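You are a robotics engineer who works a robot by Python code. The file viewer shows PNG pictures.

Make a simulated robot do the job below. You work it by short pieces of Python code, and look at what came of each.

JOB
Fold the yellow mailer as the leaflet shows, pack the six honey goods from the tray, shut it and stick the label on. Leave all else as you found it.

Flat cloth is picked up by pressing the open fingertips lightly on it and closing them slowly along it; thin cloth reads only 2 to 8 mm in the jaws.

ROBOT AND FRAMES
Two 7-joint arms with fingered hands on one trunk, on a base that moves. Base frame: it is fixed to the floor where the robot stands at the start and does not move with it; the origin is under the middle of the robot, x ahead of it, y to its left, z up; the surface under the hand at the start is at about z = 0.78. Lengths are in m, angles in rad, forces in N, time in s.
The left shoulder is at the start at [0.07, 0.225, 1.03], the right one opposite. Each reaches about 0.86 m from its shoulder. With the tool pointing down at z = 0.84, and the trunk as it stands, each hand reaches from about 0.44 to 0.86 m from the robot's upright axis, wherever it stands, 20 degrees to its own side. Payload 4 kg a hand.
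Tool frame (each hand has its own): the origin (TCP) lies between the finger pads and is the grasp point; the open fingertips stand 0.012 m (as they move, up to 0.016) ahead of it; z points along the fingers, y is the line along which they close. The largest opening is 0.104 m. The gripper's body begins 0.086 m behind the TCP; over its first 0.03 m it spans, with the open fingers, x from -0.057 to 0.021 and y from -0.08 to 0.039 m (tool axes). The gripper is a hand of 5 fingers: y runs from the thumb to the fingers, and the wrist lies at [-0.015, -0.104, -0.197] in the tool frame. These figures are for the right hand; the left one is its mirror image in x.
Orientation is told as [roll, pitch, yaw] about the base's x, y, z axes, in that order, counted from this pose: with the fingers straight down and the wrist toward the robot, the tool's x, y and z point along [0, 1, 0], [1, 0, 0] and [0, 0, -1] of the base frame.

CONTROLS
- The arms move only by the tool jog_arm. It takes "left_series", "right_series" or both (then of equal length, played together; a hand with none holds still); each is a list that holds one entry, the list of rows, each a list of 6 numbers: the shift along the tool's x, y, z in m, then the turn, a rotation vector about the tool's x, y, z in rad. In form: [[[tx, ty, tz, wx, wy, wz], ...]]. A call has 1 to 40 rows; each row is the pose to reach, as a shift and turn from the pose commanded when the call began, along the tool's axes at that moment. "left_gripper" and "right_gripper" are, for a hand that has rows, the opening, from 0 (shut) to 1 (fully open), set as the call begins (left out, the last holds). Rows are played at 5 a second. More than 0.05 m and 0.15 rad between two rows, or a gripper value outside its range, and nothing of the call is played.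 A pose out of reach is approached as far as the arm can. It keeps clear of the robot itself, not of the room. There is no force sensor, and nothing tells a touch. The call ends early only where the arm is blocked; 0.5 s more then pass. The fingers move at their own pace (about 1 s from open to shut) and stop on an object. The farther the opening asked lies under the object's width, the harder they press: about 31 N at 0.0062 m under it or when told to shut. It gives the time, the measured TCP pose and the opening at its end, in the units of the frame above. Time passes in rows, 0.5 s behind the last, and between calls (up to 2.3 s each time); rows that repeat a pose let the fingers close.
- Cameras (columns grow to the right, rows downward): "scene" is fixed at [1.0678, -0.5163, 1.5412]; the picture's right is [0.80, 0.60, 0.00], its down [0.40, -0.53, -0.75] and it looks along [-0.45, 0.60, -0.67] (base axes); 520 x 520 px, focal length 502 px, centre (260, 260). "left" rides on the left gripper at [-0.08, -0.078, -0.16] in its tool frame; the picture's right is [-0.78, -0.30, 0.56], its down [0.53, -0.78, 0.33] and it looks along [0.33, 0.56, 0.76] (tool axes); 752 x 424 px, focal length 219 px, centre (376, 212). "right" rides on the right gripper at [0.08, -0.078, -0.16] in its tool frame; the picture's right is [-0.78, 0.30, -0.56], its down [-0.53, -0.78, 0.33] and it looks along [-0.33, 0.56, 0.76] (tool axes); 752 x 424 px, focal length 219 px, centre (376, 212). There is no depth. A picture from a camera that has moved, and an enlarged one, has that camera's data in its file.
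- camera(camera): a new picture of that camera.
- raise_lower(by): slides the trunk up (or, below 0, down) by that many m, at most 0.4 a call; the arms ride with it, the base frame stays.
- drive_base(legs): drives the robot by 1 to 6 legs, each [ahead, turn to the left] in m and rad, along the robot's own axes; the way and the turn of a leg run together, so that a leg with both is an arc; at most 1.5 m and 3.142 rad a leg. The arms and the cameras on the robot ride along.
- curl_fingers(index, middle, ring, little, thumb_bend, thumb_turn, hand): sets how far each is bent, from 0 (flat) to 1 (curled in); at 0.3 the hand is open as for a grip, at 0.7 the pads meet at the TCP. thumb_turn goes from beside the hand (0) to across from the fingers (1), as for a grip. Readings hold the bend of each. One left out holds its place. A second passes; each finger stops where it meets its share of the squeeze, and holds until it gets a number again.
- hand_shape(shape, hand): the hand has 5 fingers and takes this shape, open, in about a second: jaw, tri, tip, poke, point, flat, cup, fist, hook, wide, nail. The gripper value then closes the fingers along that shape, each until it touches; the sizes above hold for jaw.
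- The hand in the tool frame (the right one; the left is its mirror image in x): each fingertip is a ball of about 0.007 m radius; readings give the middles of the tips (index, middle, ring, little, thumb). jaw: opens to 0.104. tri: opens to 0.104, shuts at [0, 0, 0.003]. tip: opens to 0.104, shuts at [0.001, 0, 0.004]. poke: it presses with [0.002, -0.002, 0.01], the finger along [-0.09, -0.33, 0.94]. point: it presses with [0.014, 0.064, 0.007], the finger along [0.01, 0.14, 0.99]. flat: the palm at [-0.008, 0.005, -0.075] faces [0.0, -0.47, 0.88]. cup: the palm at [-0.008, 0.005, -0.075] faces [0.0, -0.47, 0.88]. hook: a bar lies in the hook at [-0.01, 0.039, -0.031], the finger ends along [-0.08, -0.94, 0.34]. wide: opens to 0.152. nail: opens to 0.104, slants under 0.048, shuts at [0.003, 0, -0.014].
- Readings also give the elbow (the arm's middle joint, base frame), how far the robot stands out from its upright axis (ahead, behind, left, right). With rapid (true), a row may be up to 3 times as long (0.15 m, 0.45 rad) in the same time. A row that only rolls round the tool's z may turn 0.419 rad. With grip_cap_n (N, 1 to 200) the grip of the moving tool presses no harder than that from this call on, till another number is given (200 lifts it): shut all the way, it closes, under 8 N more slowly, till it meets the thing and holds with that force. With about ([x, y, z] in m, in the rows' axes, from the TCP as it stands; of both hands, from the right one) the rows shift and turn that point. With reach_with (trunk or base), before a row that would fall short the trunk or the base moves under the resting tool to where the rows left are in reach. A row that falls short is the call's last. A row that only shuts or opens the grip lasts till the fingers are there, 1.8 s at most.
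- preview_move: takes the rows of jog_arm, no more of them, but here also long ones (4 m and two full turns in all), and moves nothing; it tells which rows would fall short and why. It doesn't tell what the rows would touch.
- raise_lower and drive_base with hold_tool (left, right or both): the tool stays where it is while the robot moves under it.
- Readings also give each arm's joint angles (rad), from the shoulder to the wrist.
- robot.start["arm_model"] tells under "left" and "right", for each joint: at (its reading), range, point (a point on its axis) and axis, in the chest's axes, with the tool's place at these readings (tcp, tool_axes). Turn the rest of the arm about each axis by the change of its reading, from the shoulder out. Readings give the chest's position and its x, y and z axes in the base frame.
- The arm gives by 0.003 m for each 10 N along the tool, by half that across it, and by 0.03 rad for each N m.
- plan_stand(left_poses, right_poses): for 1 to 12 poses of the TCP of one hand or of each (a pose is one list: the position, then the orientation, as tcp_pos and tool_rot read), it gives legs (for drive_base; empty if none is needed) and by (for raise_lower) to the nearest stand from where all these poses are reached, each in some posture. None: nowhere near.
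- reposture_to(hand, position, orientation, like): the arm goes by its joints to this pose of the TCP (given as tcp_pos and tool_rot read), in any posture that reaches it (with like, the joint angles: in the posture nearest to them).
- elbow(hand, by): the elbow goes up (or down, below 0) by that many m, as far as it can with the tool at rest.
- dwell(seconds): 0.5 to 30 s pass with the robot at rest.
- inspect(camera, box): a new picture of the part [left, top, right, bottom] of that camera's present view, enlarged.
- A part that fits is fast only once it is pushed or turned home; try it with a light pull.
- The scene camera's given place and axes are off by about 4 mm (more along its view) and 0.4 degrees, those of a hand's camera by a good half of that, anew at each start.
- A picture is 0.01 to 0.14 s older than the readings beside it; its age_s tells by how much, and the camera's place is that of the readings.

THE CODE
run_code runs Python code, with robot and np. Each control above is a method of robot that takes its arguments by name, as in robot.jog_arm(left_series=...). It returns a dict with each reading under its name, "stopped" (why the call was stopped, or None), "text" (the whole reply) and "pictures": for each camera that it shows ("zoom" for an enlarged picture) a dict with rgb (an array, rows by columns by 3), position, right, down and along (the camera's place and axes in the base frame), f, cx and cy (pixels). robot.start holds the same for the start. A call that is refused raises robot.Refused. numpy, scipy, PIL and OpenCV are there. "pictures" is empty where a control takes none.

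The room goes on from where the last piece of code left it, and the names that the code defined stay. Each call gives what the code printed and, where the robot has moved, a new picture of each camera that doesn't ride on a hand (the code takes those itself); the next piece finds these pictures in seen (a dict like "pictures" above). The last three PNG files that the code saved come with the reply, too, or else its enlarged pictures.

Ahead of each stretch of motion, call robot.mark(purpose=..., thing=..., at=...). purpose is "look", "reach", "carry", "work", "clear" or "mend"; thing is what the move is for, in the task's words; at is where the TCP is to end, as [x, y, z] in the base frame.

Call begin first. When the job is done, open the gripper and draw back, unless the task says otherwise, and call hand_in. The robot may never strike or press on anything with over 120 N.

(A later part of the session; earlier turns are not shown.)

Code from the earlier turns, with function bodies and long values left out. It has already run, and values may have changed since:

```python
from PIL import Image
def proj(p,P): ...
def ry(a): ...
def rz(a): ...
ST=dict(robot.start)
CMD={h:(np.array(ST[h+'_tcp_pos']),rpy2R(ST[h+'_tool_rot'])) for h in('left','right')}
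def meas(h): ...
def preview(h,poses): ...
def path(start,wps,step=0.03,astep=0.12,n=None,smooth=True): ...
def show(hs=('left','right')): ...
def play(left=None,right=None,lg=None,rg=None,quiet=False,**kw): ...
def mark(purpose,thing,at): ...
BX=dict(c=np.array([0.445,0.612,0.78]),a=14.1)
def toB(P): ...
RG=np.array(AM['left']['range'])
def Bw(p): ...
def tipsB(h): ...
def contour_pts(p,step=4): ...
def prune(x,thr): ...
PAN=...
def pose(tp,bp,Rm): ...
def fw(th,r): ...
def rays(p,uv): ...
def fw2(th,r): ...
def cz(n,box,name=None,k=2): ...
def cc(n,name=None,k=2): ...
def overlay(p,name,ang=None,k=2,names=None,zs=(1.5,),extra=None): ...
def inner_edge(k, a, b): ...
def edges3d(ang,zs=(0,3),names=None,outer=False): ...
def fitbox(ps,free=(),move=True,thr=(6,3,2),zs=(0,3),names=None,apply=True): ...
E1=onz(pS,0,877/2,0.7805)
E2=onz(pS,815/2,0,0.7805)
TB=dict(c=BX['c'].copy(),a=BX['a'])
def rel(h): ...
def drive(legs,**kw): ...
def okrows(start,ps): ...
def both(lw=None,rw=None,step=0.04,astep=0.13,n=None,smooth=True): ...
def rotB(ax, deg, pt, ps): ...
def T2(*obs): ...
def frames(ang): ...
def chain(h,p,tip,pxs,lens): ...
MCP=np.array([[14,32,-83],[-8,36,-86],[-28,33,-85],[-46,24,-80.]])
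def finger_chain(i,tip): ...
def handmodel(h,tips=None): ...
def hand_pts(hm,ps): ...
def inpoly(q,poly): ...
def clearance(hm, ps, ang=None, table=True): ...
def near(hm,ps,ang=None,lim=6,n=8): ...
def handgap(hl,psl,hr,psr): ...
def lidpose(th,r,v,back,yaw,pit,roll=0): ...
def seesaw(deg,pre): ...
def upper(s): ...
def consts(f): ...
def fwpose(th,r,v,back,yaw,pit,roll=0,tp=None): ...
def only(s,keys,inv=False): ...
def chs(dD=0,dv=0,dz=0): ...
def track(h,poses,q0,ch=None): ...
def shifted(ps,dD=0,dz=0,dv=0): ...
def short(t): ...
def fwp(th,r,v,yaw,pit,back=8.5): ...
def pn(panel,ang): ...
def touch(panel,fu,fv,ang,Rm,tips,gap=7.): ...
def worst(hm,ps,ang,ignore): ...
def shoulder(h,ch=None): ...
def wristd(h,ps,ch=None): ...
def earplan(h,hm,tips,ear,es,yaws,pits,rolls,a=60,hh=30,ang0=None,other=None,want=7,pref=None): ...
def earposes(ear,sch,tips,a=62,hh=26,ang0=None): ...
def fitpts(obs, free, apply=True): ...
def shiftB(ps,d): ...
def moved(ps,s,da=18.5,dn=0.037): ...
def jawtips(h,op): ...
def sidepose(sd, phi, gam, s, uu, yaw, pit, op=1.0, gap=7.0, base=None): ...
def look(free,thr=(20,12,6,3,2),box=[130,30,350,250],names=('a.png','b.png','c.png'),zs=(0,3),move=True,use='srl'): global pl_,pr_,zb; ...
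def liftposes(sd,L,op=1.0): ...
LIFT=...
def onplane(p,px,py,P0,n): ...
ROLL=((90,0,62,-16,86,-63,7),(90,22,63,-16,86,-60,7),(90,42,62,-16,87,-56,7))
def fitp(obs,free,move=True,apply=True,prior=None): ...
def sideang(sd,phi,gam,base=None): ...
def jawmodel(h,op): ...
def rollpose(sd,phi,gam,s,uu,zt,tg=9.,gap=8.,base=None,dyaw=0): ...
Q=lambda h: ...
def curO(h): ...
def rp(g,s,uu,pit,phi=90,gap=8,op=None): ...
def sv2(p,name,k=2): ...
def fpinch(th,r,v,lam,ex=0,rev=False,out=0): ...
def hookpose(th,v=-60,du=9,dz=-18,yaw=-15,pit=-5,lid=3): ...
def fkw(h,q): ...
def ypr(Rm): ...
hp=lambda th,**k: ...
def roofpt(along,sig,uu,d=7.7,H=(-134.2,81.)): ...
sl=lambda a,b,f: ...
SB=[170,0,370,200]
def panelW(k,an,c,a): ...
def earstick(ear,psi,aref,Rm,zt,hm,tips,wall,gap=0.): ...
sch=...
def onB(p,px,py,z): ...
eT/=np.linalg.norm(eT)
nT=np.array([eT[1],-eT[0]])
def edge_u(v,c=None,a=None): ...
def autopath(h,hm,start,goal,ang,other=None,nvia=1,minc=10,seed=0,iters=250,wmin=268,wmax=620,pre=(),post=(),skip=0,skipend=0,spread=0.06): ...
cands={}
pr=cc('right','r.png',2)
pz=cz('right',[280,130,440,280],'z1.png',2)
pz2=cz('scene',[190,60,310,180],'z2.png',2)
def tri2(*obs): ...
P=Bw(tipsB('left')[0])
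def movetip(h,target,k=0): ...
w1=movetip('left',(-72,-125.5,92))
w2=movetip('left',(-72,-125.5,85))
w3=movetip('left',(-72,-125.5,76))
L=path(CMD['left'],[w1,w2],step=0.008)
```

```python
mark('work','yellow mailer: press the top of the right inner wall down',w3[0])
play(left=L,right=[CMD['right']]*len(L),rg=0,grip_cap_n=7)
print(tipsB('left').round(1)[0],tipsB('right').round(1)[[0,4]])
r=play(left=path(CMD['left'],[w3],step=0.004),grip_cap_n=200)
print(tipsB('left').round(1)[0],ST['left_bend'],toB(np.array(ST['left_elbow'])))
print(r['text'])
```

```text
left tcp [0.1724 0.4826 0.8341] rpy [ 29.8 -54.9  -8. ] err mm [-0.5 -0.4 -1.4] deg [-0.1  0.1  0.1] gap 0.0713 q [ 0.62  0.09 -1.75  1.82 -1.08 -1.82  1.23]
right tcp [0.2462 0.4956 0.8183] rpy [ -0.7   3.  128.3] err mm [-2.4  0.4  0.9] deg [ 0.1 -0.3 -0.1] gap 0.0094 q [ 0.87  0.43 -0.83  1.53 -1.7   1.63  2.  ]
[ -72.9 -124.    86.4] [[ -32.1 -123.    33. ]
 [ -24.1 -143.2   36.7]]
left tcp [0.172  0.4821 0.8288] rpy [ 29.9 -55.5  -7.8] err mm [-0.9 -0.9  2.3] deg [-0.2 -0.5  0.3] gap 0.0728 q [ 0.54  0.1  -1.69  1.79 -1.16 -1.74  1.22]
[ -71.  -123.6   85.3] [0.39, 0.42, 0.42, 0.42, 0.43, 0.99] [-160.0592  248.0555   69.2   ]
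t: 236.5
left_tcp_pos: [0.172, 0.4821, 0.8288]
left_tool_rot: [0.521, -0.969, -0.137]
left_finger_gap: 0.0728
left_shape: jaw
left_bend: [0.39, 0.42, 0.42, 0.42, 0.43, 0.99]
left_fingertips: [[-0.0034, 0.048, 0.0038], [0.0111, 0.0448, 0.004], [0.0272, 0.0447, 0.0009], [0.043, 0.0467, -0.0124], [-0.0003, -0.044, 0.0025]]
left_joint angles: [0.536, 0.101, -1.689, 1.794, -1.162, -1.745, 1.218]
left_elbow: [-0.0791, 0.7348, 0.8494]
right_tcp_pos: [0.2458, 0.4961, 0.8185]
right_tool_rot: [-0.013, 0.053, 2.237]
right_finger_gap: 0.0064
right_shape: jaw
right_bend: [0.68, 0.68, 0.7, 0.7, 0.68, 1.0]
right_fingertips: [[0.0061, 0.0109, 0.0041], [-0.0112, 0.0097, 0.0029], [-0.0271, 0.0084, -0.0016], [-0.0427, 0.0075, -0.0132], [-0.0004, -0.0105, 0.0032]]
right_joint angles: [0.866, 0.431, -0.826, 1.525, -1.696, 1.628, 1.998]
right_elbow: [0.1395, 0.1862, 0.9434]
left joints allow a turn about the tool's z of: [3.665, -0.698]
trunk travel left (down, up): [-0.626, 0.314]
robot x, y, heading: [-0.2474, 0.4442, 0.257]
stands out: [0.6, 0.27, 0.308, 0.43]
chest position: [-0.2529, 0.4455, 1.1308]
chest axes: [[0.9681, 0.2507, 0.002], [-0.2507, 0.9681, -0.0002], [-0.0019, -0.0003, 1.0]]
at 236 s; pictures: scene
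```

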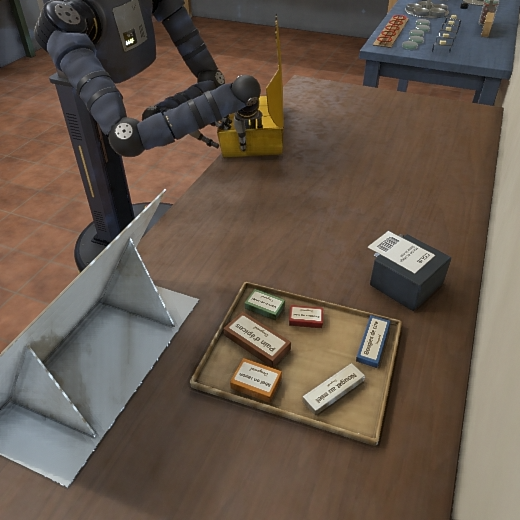

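```python
pz_=cz('right',[280,130,440,280],'z1.png',2)
pz2_=cz('scene',[190,60,310,180],'z2.png',2)
```

```text
at 236 s; pictures: z1.png, z2.png
```

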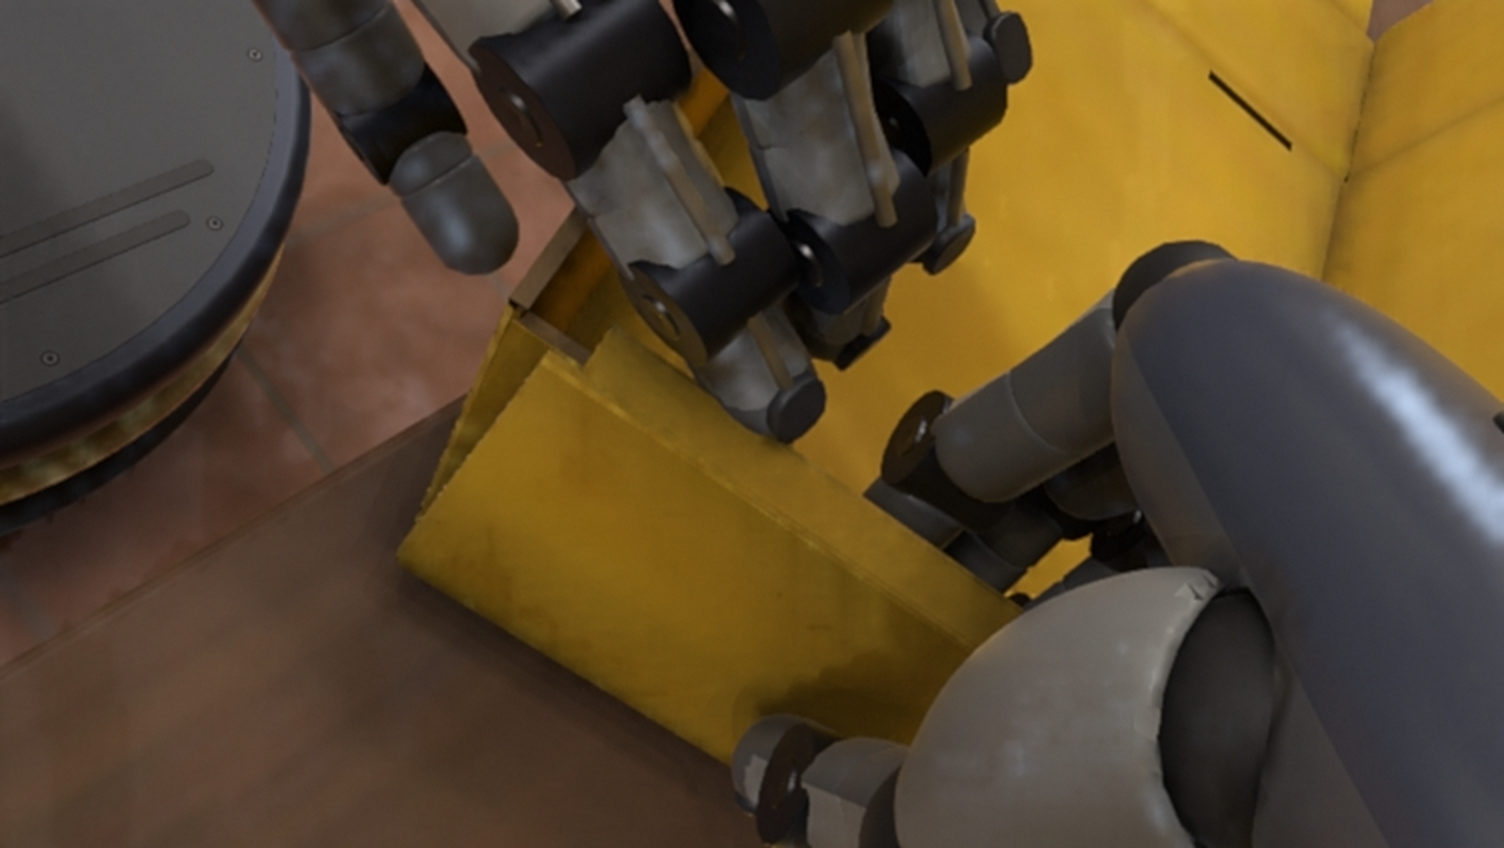

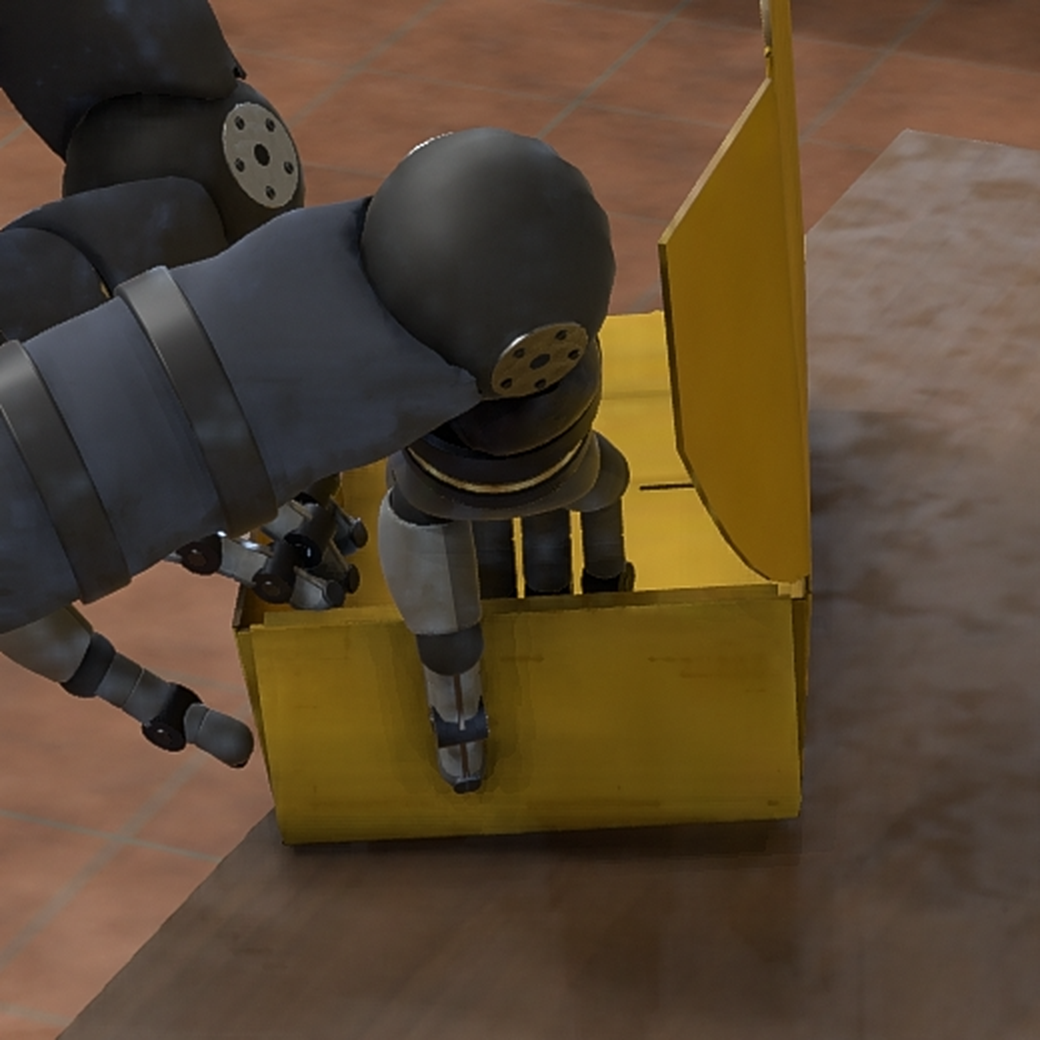

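```python
pa=cz('right',[300,170,400,230],'z1.png',2)
pb=cz('scene',[205,105,292,192],'z2.png',2)
pl=cc('left','l.png',2)
```

```text
at 236 s; pictures: z1.png, z2.png, l.png
```

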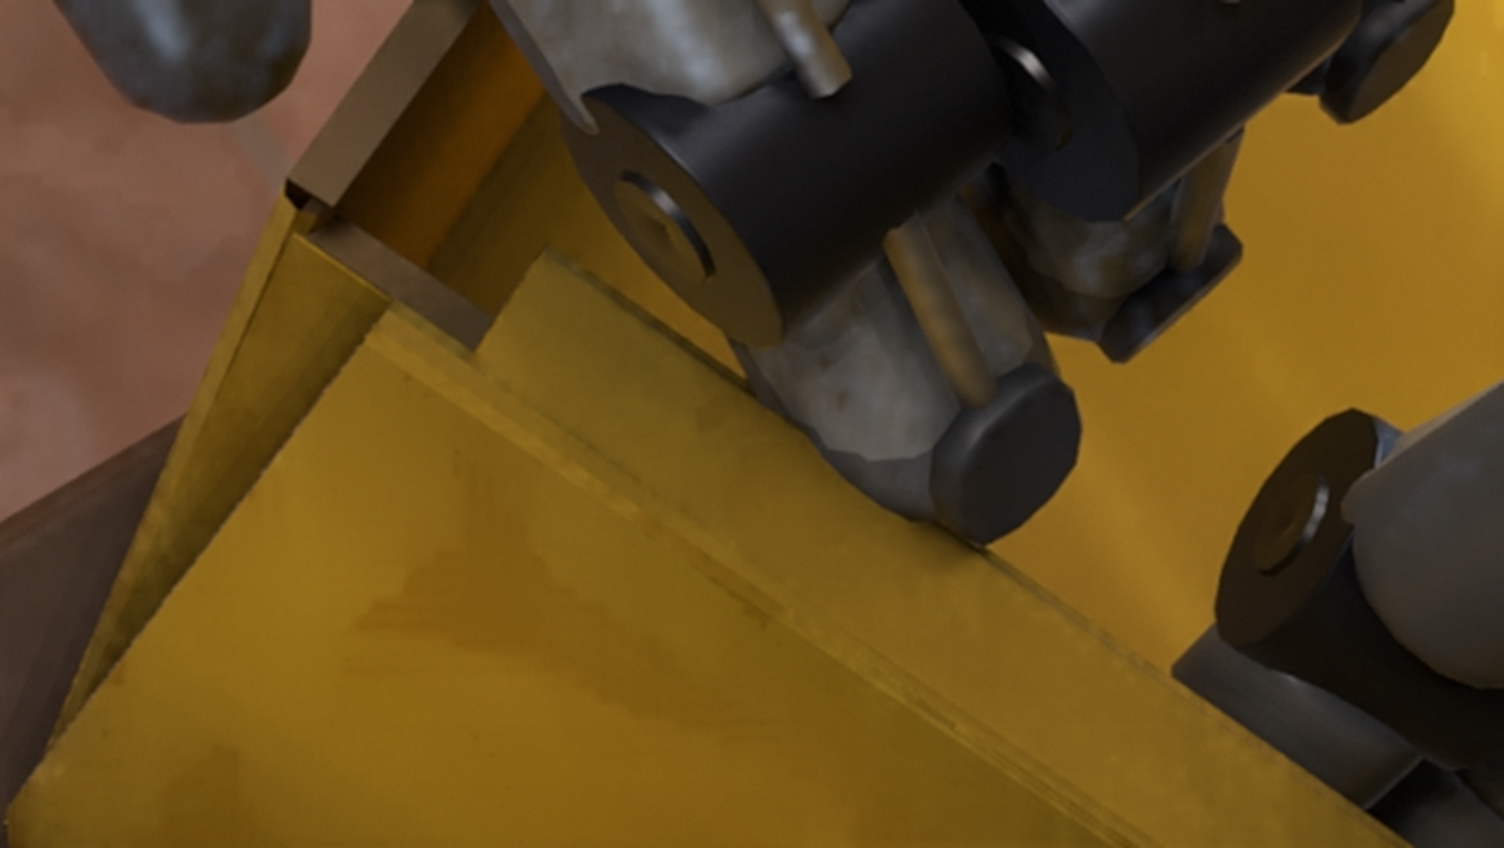

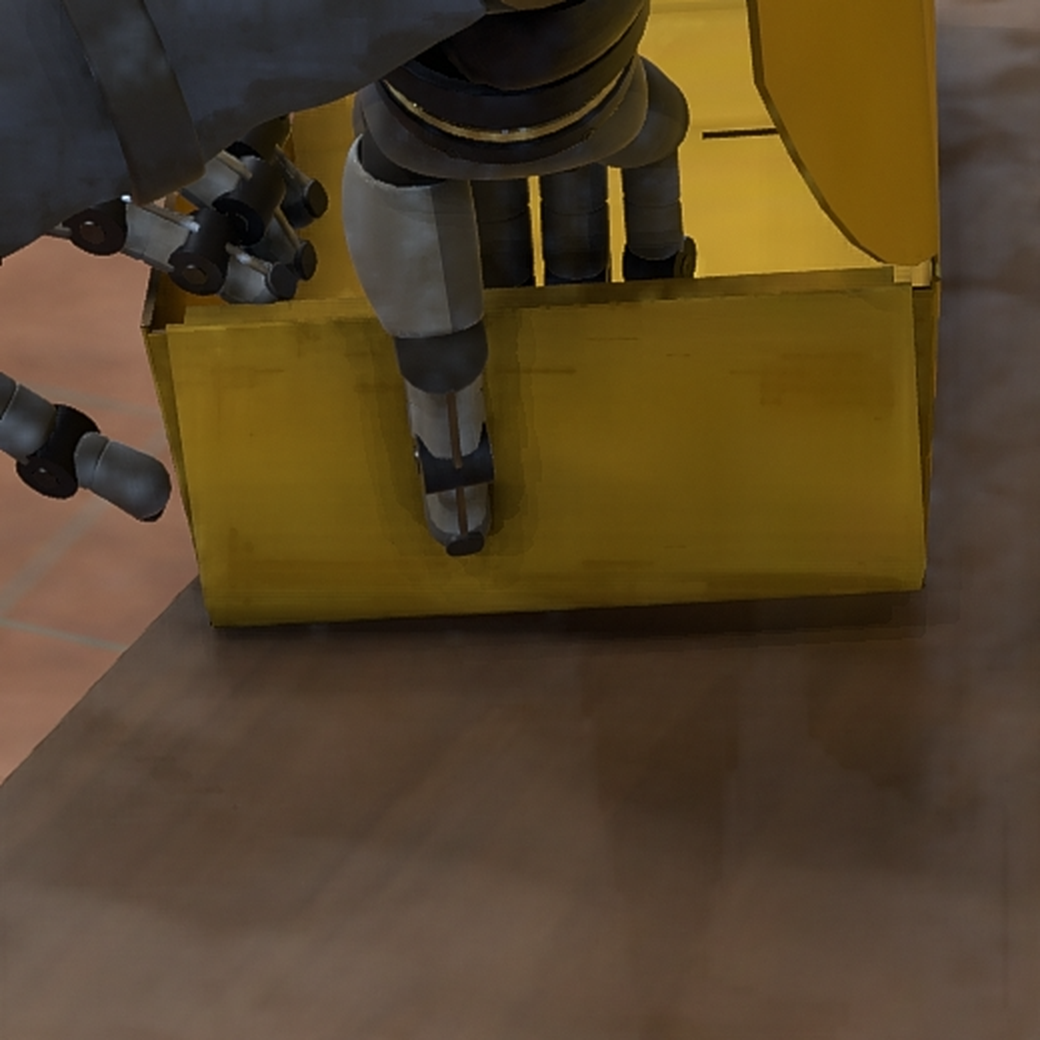

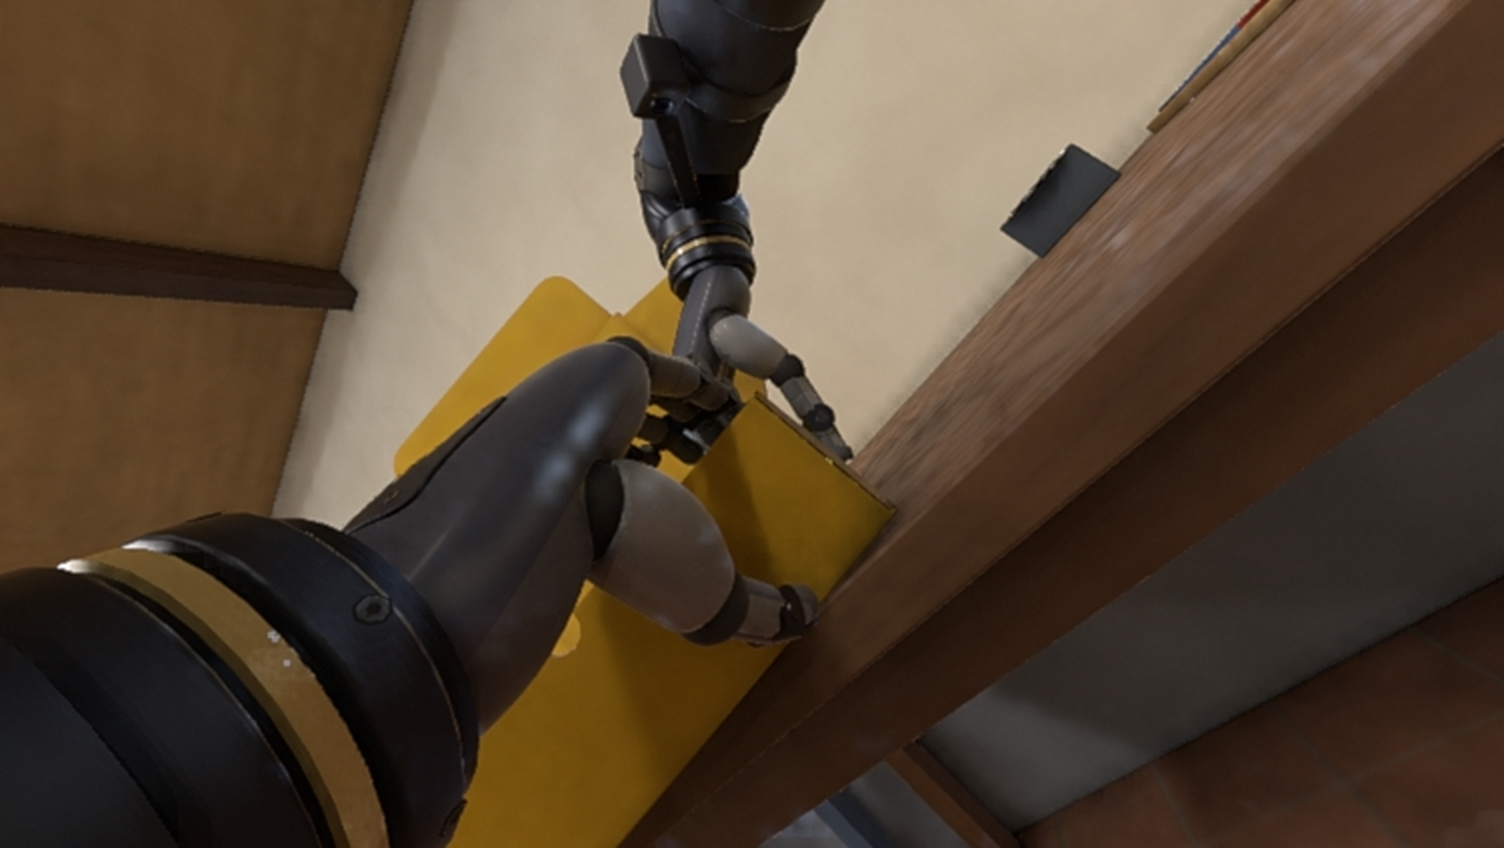

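```python
def crop(p,box,k):
    I=Image.fromarray(p['rgb']).crop([int(b/2) for b in box]);return I.resize((I.width*k,I.height*k),Image.BICUBIC)
a=crop(pz2,[640,590,840,670],12); b=crop(pz2_,[630,555,830,635],12)
I=Image.new('RGB',(a.width,a.height*2));I.paste(a,(0,0));I.paste(b,(0,a.height));I.save('c1.png')
a=crop(pz2,[230,580,430,660],12); b=crop(pz2_,[220,580,420,660],12)
I=Image.new('RGB',(a.width,a.height*2));I.paste(a,(0,0));I.paste(b,(0,a.height));I.save('c2.png')
a=crop(pz,[520,290,760,450],10); b=crop(pz_,[490,280,730,440],10)
I=Image.new('RGB',(a.width,a.height*2));I.paste(a,(0,0));I.paste(b,(0,a.height));I.save('c3.png')
print(MCP)
```

```text
[[ 14.  32. -83.]
 [ -8.  36. -86.]
 [-28.  33. -85.]
 [-46.  24. -80.]]
at 236 s; pictures: c1.png, c2.png, c3.png
```

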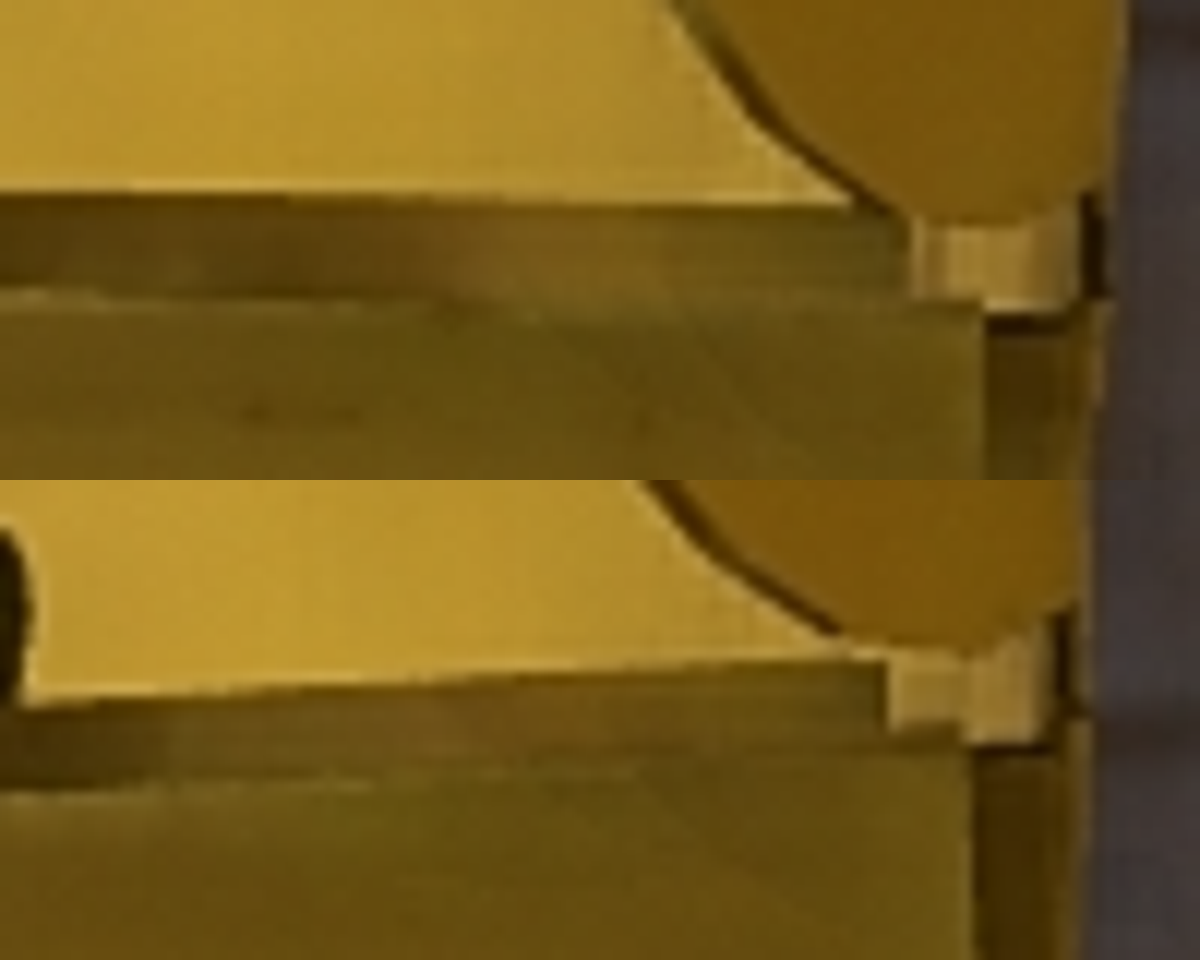

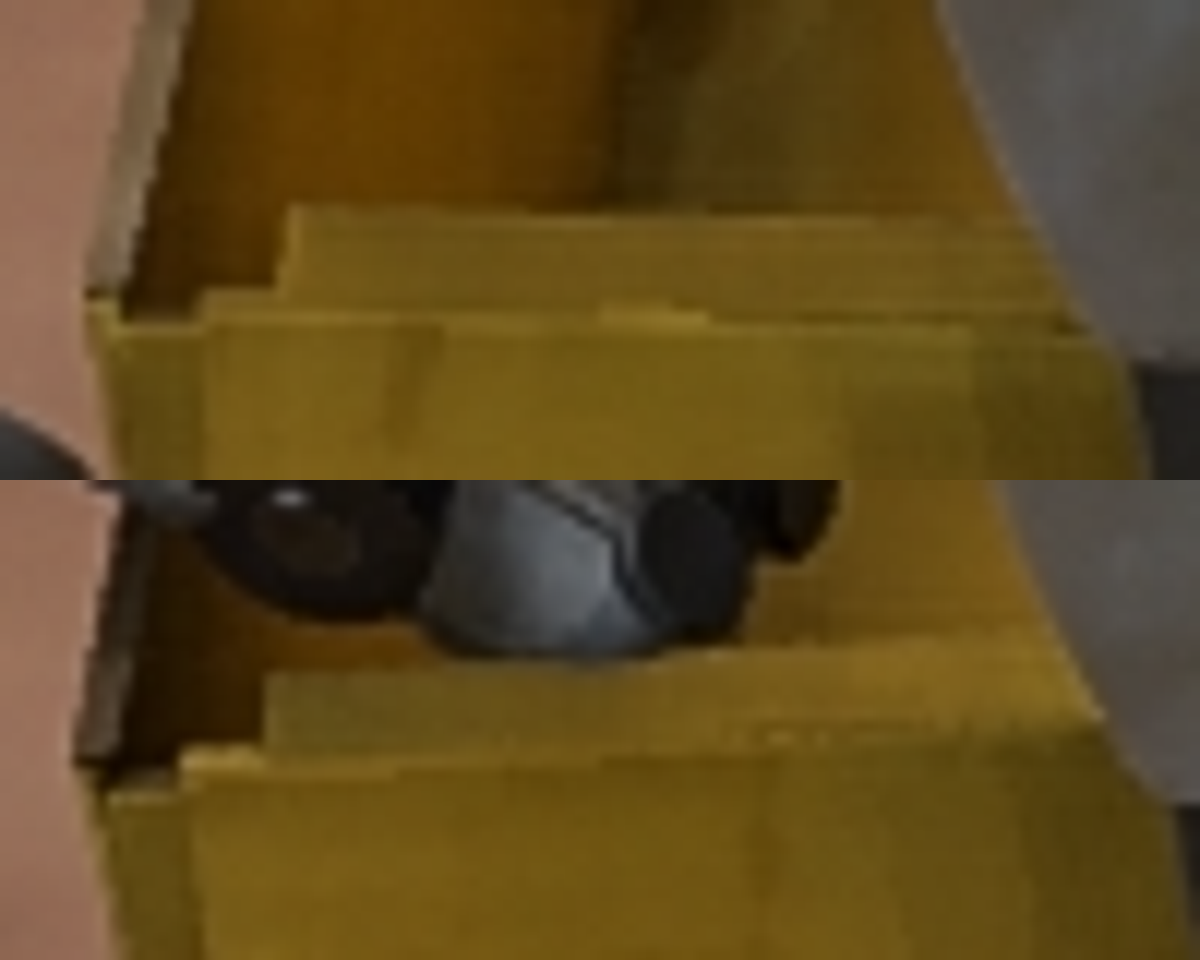

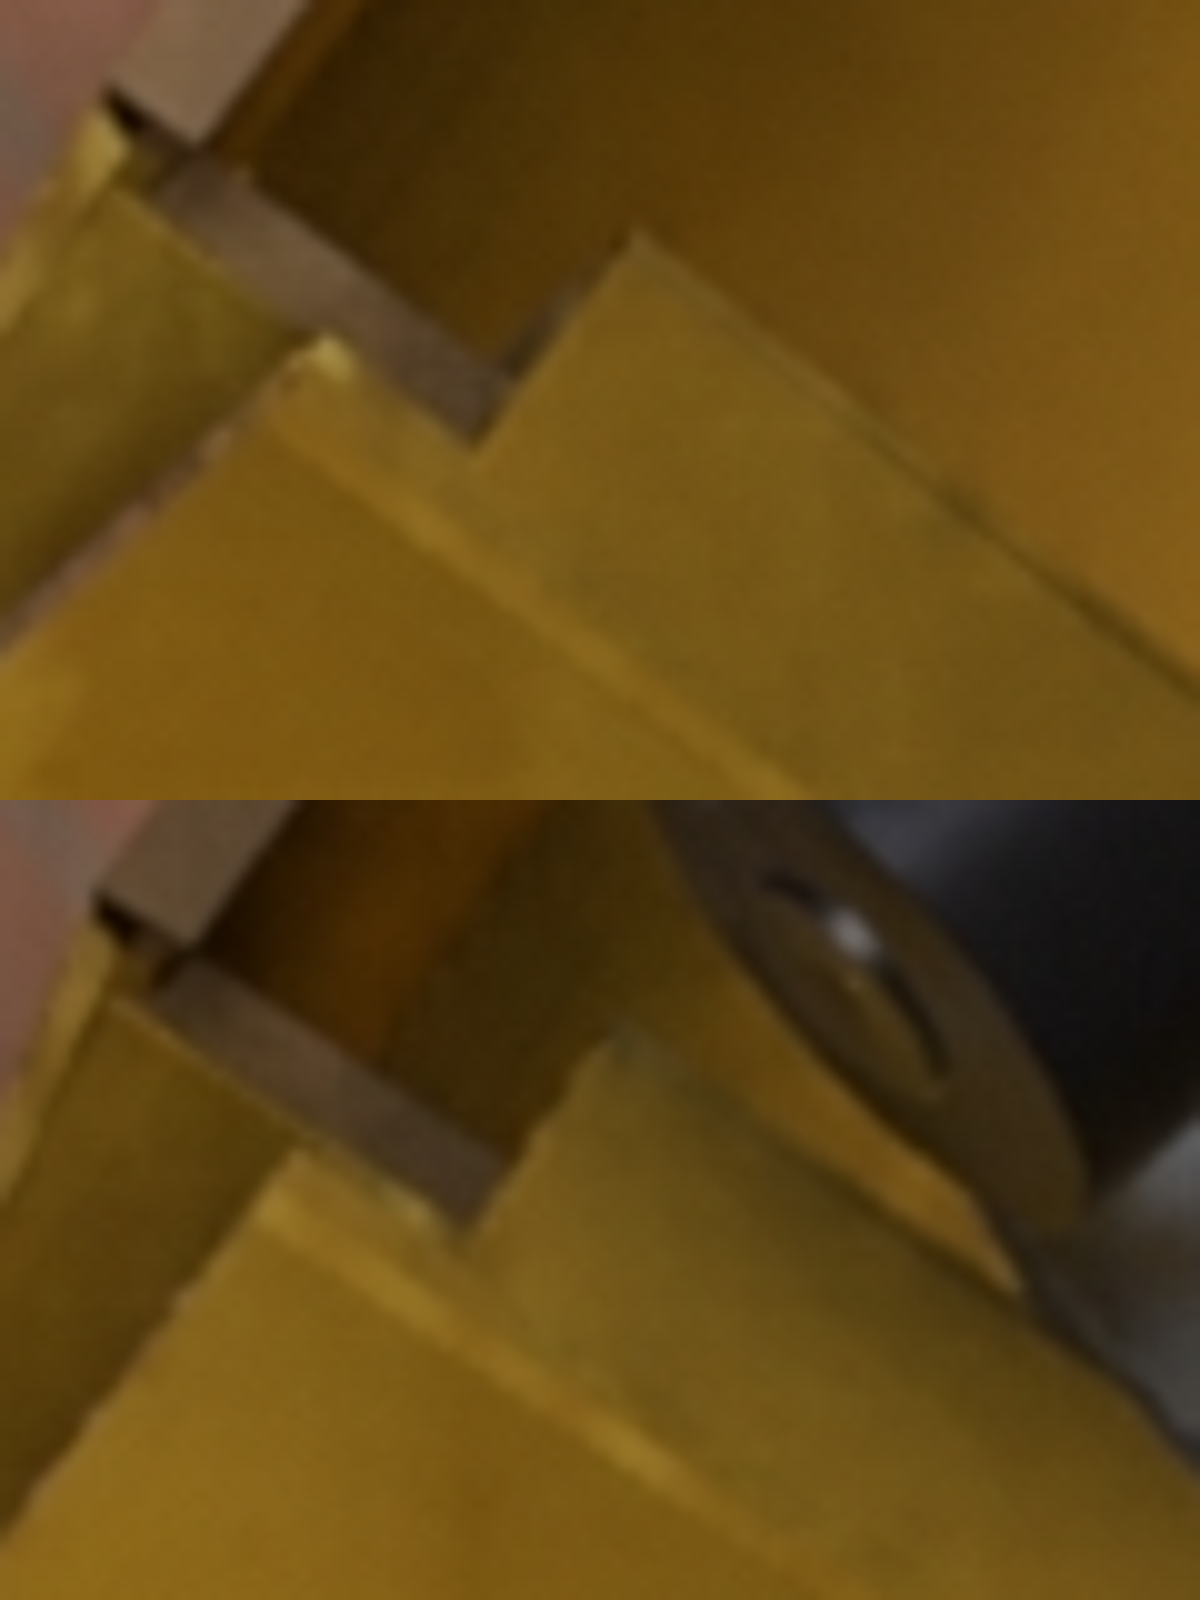

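```python
print('sch',sch)
print({k:[(toB(p[0]).round().tolist(),ypr(p[1]).tolist()) for p in v] if isinstance(v,list) else type(v) for k,v in cands.items() if k=='c'})
show()
```

```text
sch [(0, 58, (-85, -10, 3), 88, 12), (0, 58, (-85, -10, 3), 88, 0), (25, 58, (-85, -8, 3), 90, 0), (50, 56, (-85, -6, 3), 90, 0), (75, 52, (-85, -5, 0), 89, 0), (100, 54, (-88, -5, 0), 87, 0), (120, 66, (-92, -5, 0), 85, 0), (140, 76, (-96, -5, -3), 84, 0), (160, 72, (-100, -5, -5), 83, 0)]
{'c': [([-61.0, 173.0, 122.0], [-91.0, -11.0, 0.0]), ([-39.0, 138.0, 136.0], [-94.0, -11.0, 0.0]), ([-28.0, 106.0, 144.0], [-96.0, -10.0, 0.0]), ([-30.0, 78.0, 145.0], [-96.0, -10.0, 3.0]), ([-41.0, 43.0, 145.0], [-94.0, -11.0, 9.0]), ([-56.0, 6.0, 145.0], [-91.0, -12.0, 15.0]), ([-71.0, -26.0, 144.0], [-89.0, -14.0, 21.0]), ([-81.0, -44.0, 144.0], [-86.0, -16.0, 26.0]), ([-90.0, -55.0, 141.0], [-82.0, -19.0, 28.0]), ([-98.0, -66.0, 135.0], [-77.0, -23.0, 30.0]), ([-106.0, -74.0, 128.0], [-72.0, -27.0, 32.0]), ([-111.0, -79.0, 119.0], [-68.0, -30.0, 34.0]), ([-113.0, -81.0, 111.0], [-63.0, -34.0, 35.0]), ([-112.0, -83.0, 103.0], [-59.0, -39.0, 35.0]), ([-108.0, -86.0, 94.0], [-54.0, -45.0, 34.0]), ([-102.0, -90.0, 84.0], [-49.0, -50.0, 33.0]), ([-95.0, -95.0, 73.0], [-42.0, -55.0, 30.0])]}
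left tcp [0.172  0.4821 0.8288] rpy [ 29.9 -55.5  -7.8] err mm [-0.9 -0.9  2.3] deg [-0.2 -0.5  0.3] gap 0.0728 q [ 0.54  0.1  -1.69  1.79 -1.16 -1.74  1.22]
right tcp [0.2458 0.4961 0.8185] rpy [ -0.7   3.  128.2] err mm [-2.8  0.9  1.1] deg [ 0.1 -0.3 -0.2] gap 0.0064 q [ 0.87  0.43 -0.83  1.52 -1.7   1.63  2.  ]
at 236 s; pictures: none, as the robot has not moved
```

```python
def desc(p): return (toB(p[0]).round().tolist(),ypr(p[1]).tolist())
names=[k for k,v in globals().items() if not k.startswith('_') and callable(v) and getattr(v,'__module__',None)==globals().get('__name__') ]
print(names)
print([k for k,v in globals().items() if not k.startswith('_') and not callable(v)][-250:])
print(PAN.keys())
for k in PAN: print(k,PAN[k][0],PAN[k][1],PAN[k][2],np.array(PAN[k][3]).round().tolist())
print(RG.round(2),TB,E1,E2,eT,nT)
import os; print(os.getcwd(), os.listdir('.')[:80])
```

```text
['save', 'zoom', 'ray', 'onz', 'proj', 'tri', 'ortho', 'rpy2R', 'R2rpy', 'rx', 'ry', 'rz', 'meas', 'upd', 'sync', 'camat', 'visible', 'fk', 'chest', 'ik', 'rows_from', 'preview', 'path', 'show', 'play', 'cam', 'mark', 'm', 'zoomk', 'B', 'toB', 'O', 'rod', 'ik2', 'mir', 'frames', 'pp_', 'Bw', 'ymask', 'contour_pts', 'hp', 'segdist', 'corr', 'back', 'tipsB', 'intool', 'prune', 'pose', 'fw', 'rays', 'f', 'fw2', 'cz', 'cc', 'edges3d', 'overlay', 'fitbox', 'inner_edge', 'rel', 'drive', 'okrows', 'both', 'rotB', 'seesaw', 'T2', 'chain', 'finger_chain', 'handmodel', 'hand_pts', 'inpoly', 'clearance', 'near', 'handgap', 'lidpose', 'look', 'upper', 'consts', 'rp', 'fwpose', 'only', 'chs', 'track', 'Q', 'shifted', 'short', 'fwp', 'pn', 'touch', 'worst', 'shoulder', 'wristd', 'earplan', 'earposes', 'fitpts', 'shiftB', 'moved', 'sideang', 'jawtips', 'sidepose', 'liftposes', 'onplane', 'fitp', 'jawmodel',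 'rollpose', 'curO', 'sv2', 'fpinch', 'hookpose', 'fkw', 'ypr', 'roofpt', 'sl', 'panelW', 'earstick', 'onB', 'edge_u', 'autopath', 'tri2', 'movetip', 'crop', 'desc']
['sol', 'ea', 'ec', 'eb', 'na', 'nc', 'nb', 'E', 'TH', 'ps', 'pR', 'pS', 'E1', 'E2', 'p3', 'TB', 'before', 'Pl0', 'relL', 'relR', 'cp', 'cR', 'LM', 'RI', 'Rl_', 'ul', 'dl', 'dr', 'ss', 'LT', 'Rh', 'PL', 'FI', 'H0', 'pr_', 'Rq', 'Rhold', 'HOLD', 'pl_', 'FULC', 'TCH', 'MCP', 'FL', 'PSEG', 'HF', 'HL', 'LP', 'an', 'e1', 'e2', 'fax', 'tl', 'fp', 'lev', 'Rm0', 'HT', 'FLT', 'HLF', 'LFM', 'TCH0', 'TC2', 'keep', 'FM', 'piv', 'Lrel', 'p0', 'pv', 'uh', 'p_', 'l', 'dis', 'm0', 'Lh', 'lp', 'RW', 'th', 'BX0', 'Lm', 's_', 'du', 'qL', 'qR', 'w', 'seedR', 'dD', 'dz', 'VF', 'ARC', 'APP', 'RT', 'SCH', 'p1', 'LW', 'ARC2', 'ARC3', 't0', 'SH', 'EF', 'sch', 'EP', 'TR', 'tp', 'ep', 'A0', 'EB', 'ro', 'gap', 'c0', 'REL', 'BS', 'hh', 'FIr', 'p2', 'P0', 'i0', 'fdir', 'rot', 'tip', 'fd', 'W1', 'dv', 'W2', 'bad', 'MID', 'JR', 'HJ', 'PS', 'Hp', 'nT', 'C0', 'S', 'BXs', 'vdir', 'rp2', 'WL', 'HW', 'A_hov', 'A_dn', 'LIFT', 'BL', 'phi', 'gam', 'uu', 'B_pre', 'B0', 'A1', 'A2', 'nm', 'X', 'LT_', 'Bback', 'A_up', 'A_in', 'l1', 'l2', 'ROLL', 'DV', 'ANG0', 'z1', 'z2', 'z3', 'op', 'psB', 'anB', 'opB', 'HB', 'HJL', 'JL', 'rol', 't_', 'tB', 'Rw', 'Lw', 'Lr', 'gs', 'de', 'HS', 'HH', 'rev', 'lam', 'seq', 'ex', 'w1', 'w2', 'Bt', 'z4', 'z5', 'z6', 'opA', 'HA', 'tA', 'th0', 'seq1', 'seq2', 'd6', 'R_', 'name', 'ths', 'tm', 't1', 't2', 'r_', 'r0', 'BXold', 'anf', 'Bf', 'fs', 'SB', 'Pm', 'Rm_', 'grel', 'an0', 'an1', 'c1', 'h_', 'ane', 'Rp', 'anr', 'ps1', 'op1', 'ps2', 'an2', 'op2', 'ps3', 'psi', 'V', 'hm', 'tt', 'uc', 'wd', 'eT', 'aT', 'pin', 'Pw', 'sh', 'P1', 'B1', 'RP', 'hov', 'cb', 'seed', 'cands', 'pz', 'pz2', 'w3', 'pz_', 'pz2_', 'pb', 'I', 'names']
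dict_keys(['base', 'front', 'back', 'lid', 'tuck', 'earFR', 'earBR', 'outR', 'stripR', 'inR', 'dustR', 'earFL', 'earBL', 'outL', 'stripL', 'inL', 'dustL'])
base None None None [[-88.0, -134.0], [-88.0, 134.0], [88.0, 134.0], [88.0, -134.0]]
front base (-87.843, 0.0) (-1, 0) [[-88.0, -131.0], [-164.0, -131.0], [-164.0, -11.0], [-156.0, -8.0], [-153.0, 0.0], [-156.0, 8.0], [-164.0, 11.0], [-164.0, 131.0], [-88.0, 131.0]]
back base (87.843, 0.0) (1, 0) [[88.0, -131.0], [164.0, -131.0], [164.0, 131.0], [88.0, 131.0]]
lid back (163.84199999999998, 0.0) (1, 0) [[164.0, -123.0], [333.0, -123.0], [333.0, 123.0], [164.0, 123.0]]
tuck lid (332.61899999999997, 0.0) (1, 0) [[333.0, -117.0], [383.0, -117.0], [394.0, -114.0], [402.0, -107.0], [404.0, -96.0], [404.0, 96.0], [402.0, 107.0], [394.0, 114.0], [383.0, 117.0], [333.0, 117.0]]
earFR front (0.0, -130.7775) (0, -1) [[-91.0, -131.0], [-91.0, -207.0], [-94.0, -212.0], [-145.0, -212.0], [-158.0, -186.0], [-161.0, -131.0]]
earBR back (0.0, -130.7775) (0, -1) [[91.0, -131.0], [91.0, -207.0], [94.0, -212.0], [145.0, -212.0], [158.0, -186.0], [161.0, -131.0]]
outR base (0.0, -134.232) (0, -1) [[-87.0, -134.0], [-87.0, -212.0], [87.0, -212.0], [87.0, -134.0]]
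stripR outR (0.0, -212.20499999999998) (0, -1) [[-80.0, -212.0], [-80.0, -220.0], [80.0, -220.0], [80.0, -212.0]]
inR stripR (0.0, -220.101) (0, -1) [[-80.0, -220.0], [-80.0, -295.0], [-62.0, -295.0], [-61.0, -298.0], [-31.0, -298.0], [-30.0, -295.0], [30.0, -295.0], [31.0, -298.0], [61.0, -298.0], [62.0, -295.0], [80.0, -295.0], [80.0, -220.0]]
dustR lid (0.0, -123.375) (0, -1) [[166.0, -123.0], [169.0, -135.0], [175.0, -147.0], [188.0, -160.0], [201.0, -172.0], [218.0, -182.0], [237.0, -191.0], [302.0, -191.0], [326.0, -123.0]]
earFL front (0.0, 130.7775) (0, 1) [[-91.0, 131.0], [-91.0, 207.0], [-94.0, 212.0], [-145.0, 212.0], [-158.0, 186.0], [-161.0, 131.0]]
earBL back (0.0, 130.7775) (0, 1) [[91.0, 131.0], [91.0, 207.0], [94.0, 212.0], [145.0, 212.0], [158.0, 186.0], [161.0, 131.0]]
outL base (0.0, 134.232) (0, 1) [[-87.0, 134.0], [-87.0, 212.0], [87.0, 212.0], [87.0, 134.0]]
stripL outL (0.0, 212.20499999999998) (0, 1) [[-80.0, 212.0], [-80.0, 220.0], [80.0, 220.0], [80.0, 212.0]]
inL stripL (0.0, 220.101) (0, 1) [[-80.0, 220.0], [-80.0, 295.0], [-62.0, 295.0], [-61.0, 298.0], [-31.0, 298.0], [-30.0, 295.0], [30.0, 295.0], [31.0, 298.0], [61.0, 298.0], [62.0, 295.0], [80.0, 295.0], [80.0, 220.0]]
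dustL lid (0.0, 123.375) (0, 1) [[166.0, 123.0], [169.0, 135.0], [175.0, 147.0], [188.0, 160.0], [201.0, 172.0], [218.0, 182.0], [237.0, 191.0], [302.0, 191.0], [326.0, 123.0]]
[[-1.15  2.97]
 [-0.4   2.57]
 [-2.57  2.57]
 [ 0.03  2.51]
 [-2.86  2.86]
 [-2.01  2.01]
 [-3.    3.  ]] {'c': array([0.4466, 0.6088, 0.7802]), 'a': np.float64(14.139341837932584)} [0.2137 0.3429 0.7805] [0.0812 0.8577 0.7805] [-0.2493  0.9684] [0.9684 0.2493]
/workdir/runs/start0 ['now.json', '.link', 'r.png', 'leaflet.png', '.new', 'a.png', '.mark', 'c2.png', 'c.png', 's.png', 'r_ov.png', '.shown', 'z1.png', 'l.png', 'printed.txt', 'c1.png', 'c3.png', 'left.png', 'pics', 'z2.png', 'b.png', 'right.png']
at 236 s; pictures: none, as the robot has not moved
```

```python
print('LIFT',LIFT); print('ROLL',ROLL if not isinstance(ROLL[0],tuple) or not isinstance(ROLL[0][0],np.ndarray) else [desc(p) for p in ROLL])
print(desc(CMD['left']),desc(CMD['right']))
print(toB(shoulder('left')),toB(shoulder('right')))
print(open('printed.txt').read()[-1500:])
```

```text
LIFT ((8, 0, 50, -66, 80, -65, 13), (28, 0, 53, -66, 81, -65, 9), (50, 0, 55, -60, 83, -65, 7), (70, 0, 57, -40, 85, -65, 7), (89, 0, 58, -18, 86, -65, 7))
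ROLL ((90, 0, 62, -16, 86, -63, 7), (90, 22, 63, -16, 86, -60, 7), (90, 42, 62, -16, 87, -56, 7))
([-92.0, -102.0, 46.0], [-42.0, -55.0, 30.0]) ([-23.0, -134.0, 37.0], [94.0, 3.0, -1.0])
[-324.9941  294.2174  350.7949] [-475.5501 -129.866   350.767 ]
at 236 s; pictures: none, as the robot has not moved
```

```python
HA=jawmodel('left',0.7)
back_=[cands['c'][i] for i in range(15,-1,-1)]
up1=shiftB(CMD['left'],(0,0,22))
Lp=path(CMD['left'],[up1]+[back_[i] for i in (1,3,5,7,9,11,13,15)],step=0.04,astep=0.135)
print(len(Lp),okrows(CMD['left'],Lp),short(preview('left',Lp)))
BXa=dict(c=BX['c'].copy(),a=BX['a'])
pinch=np.array([-23,-134,37.])
Bend=shiftB(rotB((0,0,1),-7,pinch,meas('right')),(6,0,0))
Bend=(Bend[0]-[0,0,0.001],Bend[1])
cN=Bw(pinch+[6,0,0]); aN=BX['a']-7; cN=cN-rz(aN)@pinch/1000
BXn=dict(c=cN,a=aN)
for nm,bx in(('now',BXa),('new',BXn)):
    BX.update(bx); print(nm,[round(edge_u(v)) for v in(-134,0,134,270)])
    tr=track('left',Lp,Q('left'))
    for i,(p,t) in enumerate(zip(Lp,tr)):
        if i%2==0: print(i,desc(p),near(HA,p,lim=14,n=3),'elb',toB(t[2]).round())
BX.update(BXa)
Rp_=[CMD['right']]*2+path(CMD['right'],[Bend],n=6)
print(short(preview('right',Rp_)))
```

```text
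15 True every row is in reach
now [-99, -51, -3, 45]
0 ([-94.0, -100.0, 77.0], [-46.0, -53.0, 31.0]) thumbD-front:13o elb [-299.  283.   21.]
2 ([-111.0, -84.0, 101.0], [-57.0, -41.0, 35.0])  elb [-299.  301.   21.]
4 ([-111.0, -79.0, 119.0], [-68.0, -31.0, 34.0])  elb [-266.  295.   26.]
6 ([-97.0, -64.0, 136.0], [-78.0, -22.0, 30.0])  elb [-144.  315.   75.]
8 ([-77.0, -35.0, 144.0], [-87.0, -15.0, 23.0])  elb [-33. 393. 232.]
10 ([-46.0, 29.0, 145.0], [-93.0, -12.0, 11.0])  elb [-66. 476. 254.]
12 ([-28.0, 106.0, 144.0], [-96.0, -10.0, 0.0])  elb [-108.  525.  258.]
14 ([-61.0, 173.0, 122.0], [-91.0, -11.0, 0.0])  elb [-192.  584.  264.]
new [-102, -72, -42, -12]
0 ([-104.0, -109.0, 77.0], [-39.0, -53.0, 31.0])  elb [-354.  245.   21.]
2 ([-122.0, -95.0, 101.0], [-50.0, -41.0, 35.0])  elb [-356.  264.   21.]
4 ([-123.0, -91.0, 119.0], [-61.0, -31.0, 34.0])  elb [-322.  261.   26.]
6 ([-111.0, -75.0, 136.0], [-71.0, -22.0, 30.0])  elb [-204.  297.   75.]
8 ([-94.0, -43.0, 144.0], [-80.0, -15.0, 23.0])  elb [-103.  387.  232.]
10 ([-71.0, 24.0, 145.0], [-86.0, -12.0, 11.0])  elb [-146.  466.  254.]
12 ([-63.0, 103.0, 144.0], [-89.0, -10.0, 0.0])  elb [-193.  509.  258.]
14 ([-104.0, 165.0, 122.0], [-84.0, -11.0, 0.0])  elb [-284.  558.  264.]
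every row is in reach
at 236 s; pictures: scene
```

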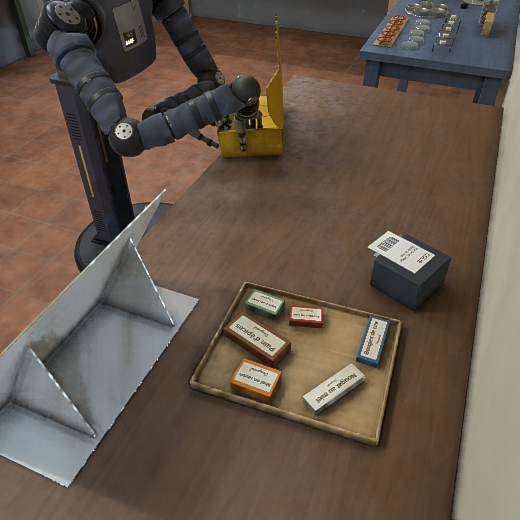

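```python
Rp_=[CMD['right']]*1+path(CMD['right'],[Bend],n=6)
mark('reach','yellow mailer: front left ear',Lp[-1][0])
r=play(left=Lp,right=Rp_,rg=0,grip_cap_n=200)
BX.update(c=BXn['c'].copy(),a=BXn['a'])
```

```text
left tcp [0.0443 0.7259 0.9025] rpy [ -0.2 -11.1 -57.1] err mm [-0.6 -1.7  0.5] deg [0.2 0.3 0.3] gap 0.0704 q [ 0.69  1.5  -0.88  2.35  1.86 -0.73 -0.64]
right tcp [0.249  0.4998 0.8174] rpy [ -0.7   3.  121.3] err mm [-1.9  0.  -0.1] deg [-0.   0.   0.1] gap 0.0033 q [ 0.84  0.44 -0.81  1.56 -1.74  1.57  2.11]
at 240 s; pictures: scene
```

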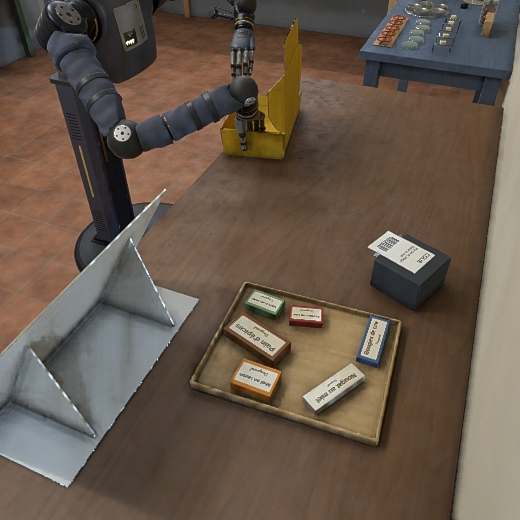

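```python
ps=cz('scene',SB,'s.png',2); pl=cc('left','l.png',2); pr=cc('right','r.png',2)
fitbox([ps,pl,pr],free=('front','back','lid','dustR'),thr=(10,6,3,2))
overlay(ps,'s.png');overlay(pl,'l.png');overlay(pr,'r.png');print(BX,[round(edge_u(v)) for v in(-134,0,134,270)])
```

```text
fit dxy,da [-0.87  3.43 -1.35] {'front': 86.0, 'back': 87.0, 'lid': 5.5, 'dustR': 29.4} n [240, 164, 144] of [318, 492, 305] med 0.39
{'c': array([0.2121, 0.6317, 0.7802]), 'a': np.float64(25.717508336007356)} [-98, -72, -45, -18]
at 240 s; pictures: s.png, l.png, r.png
```

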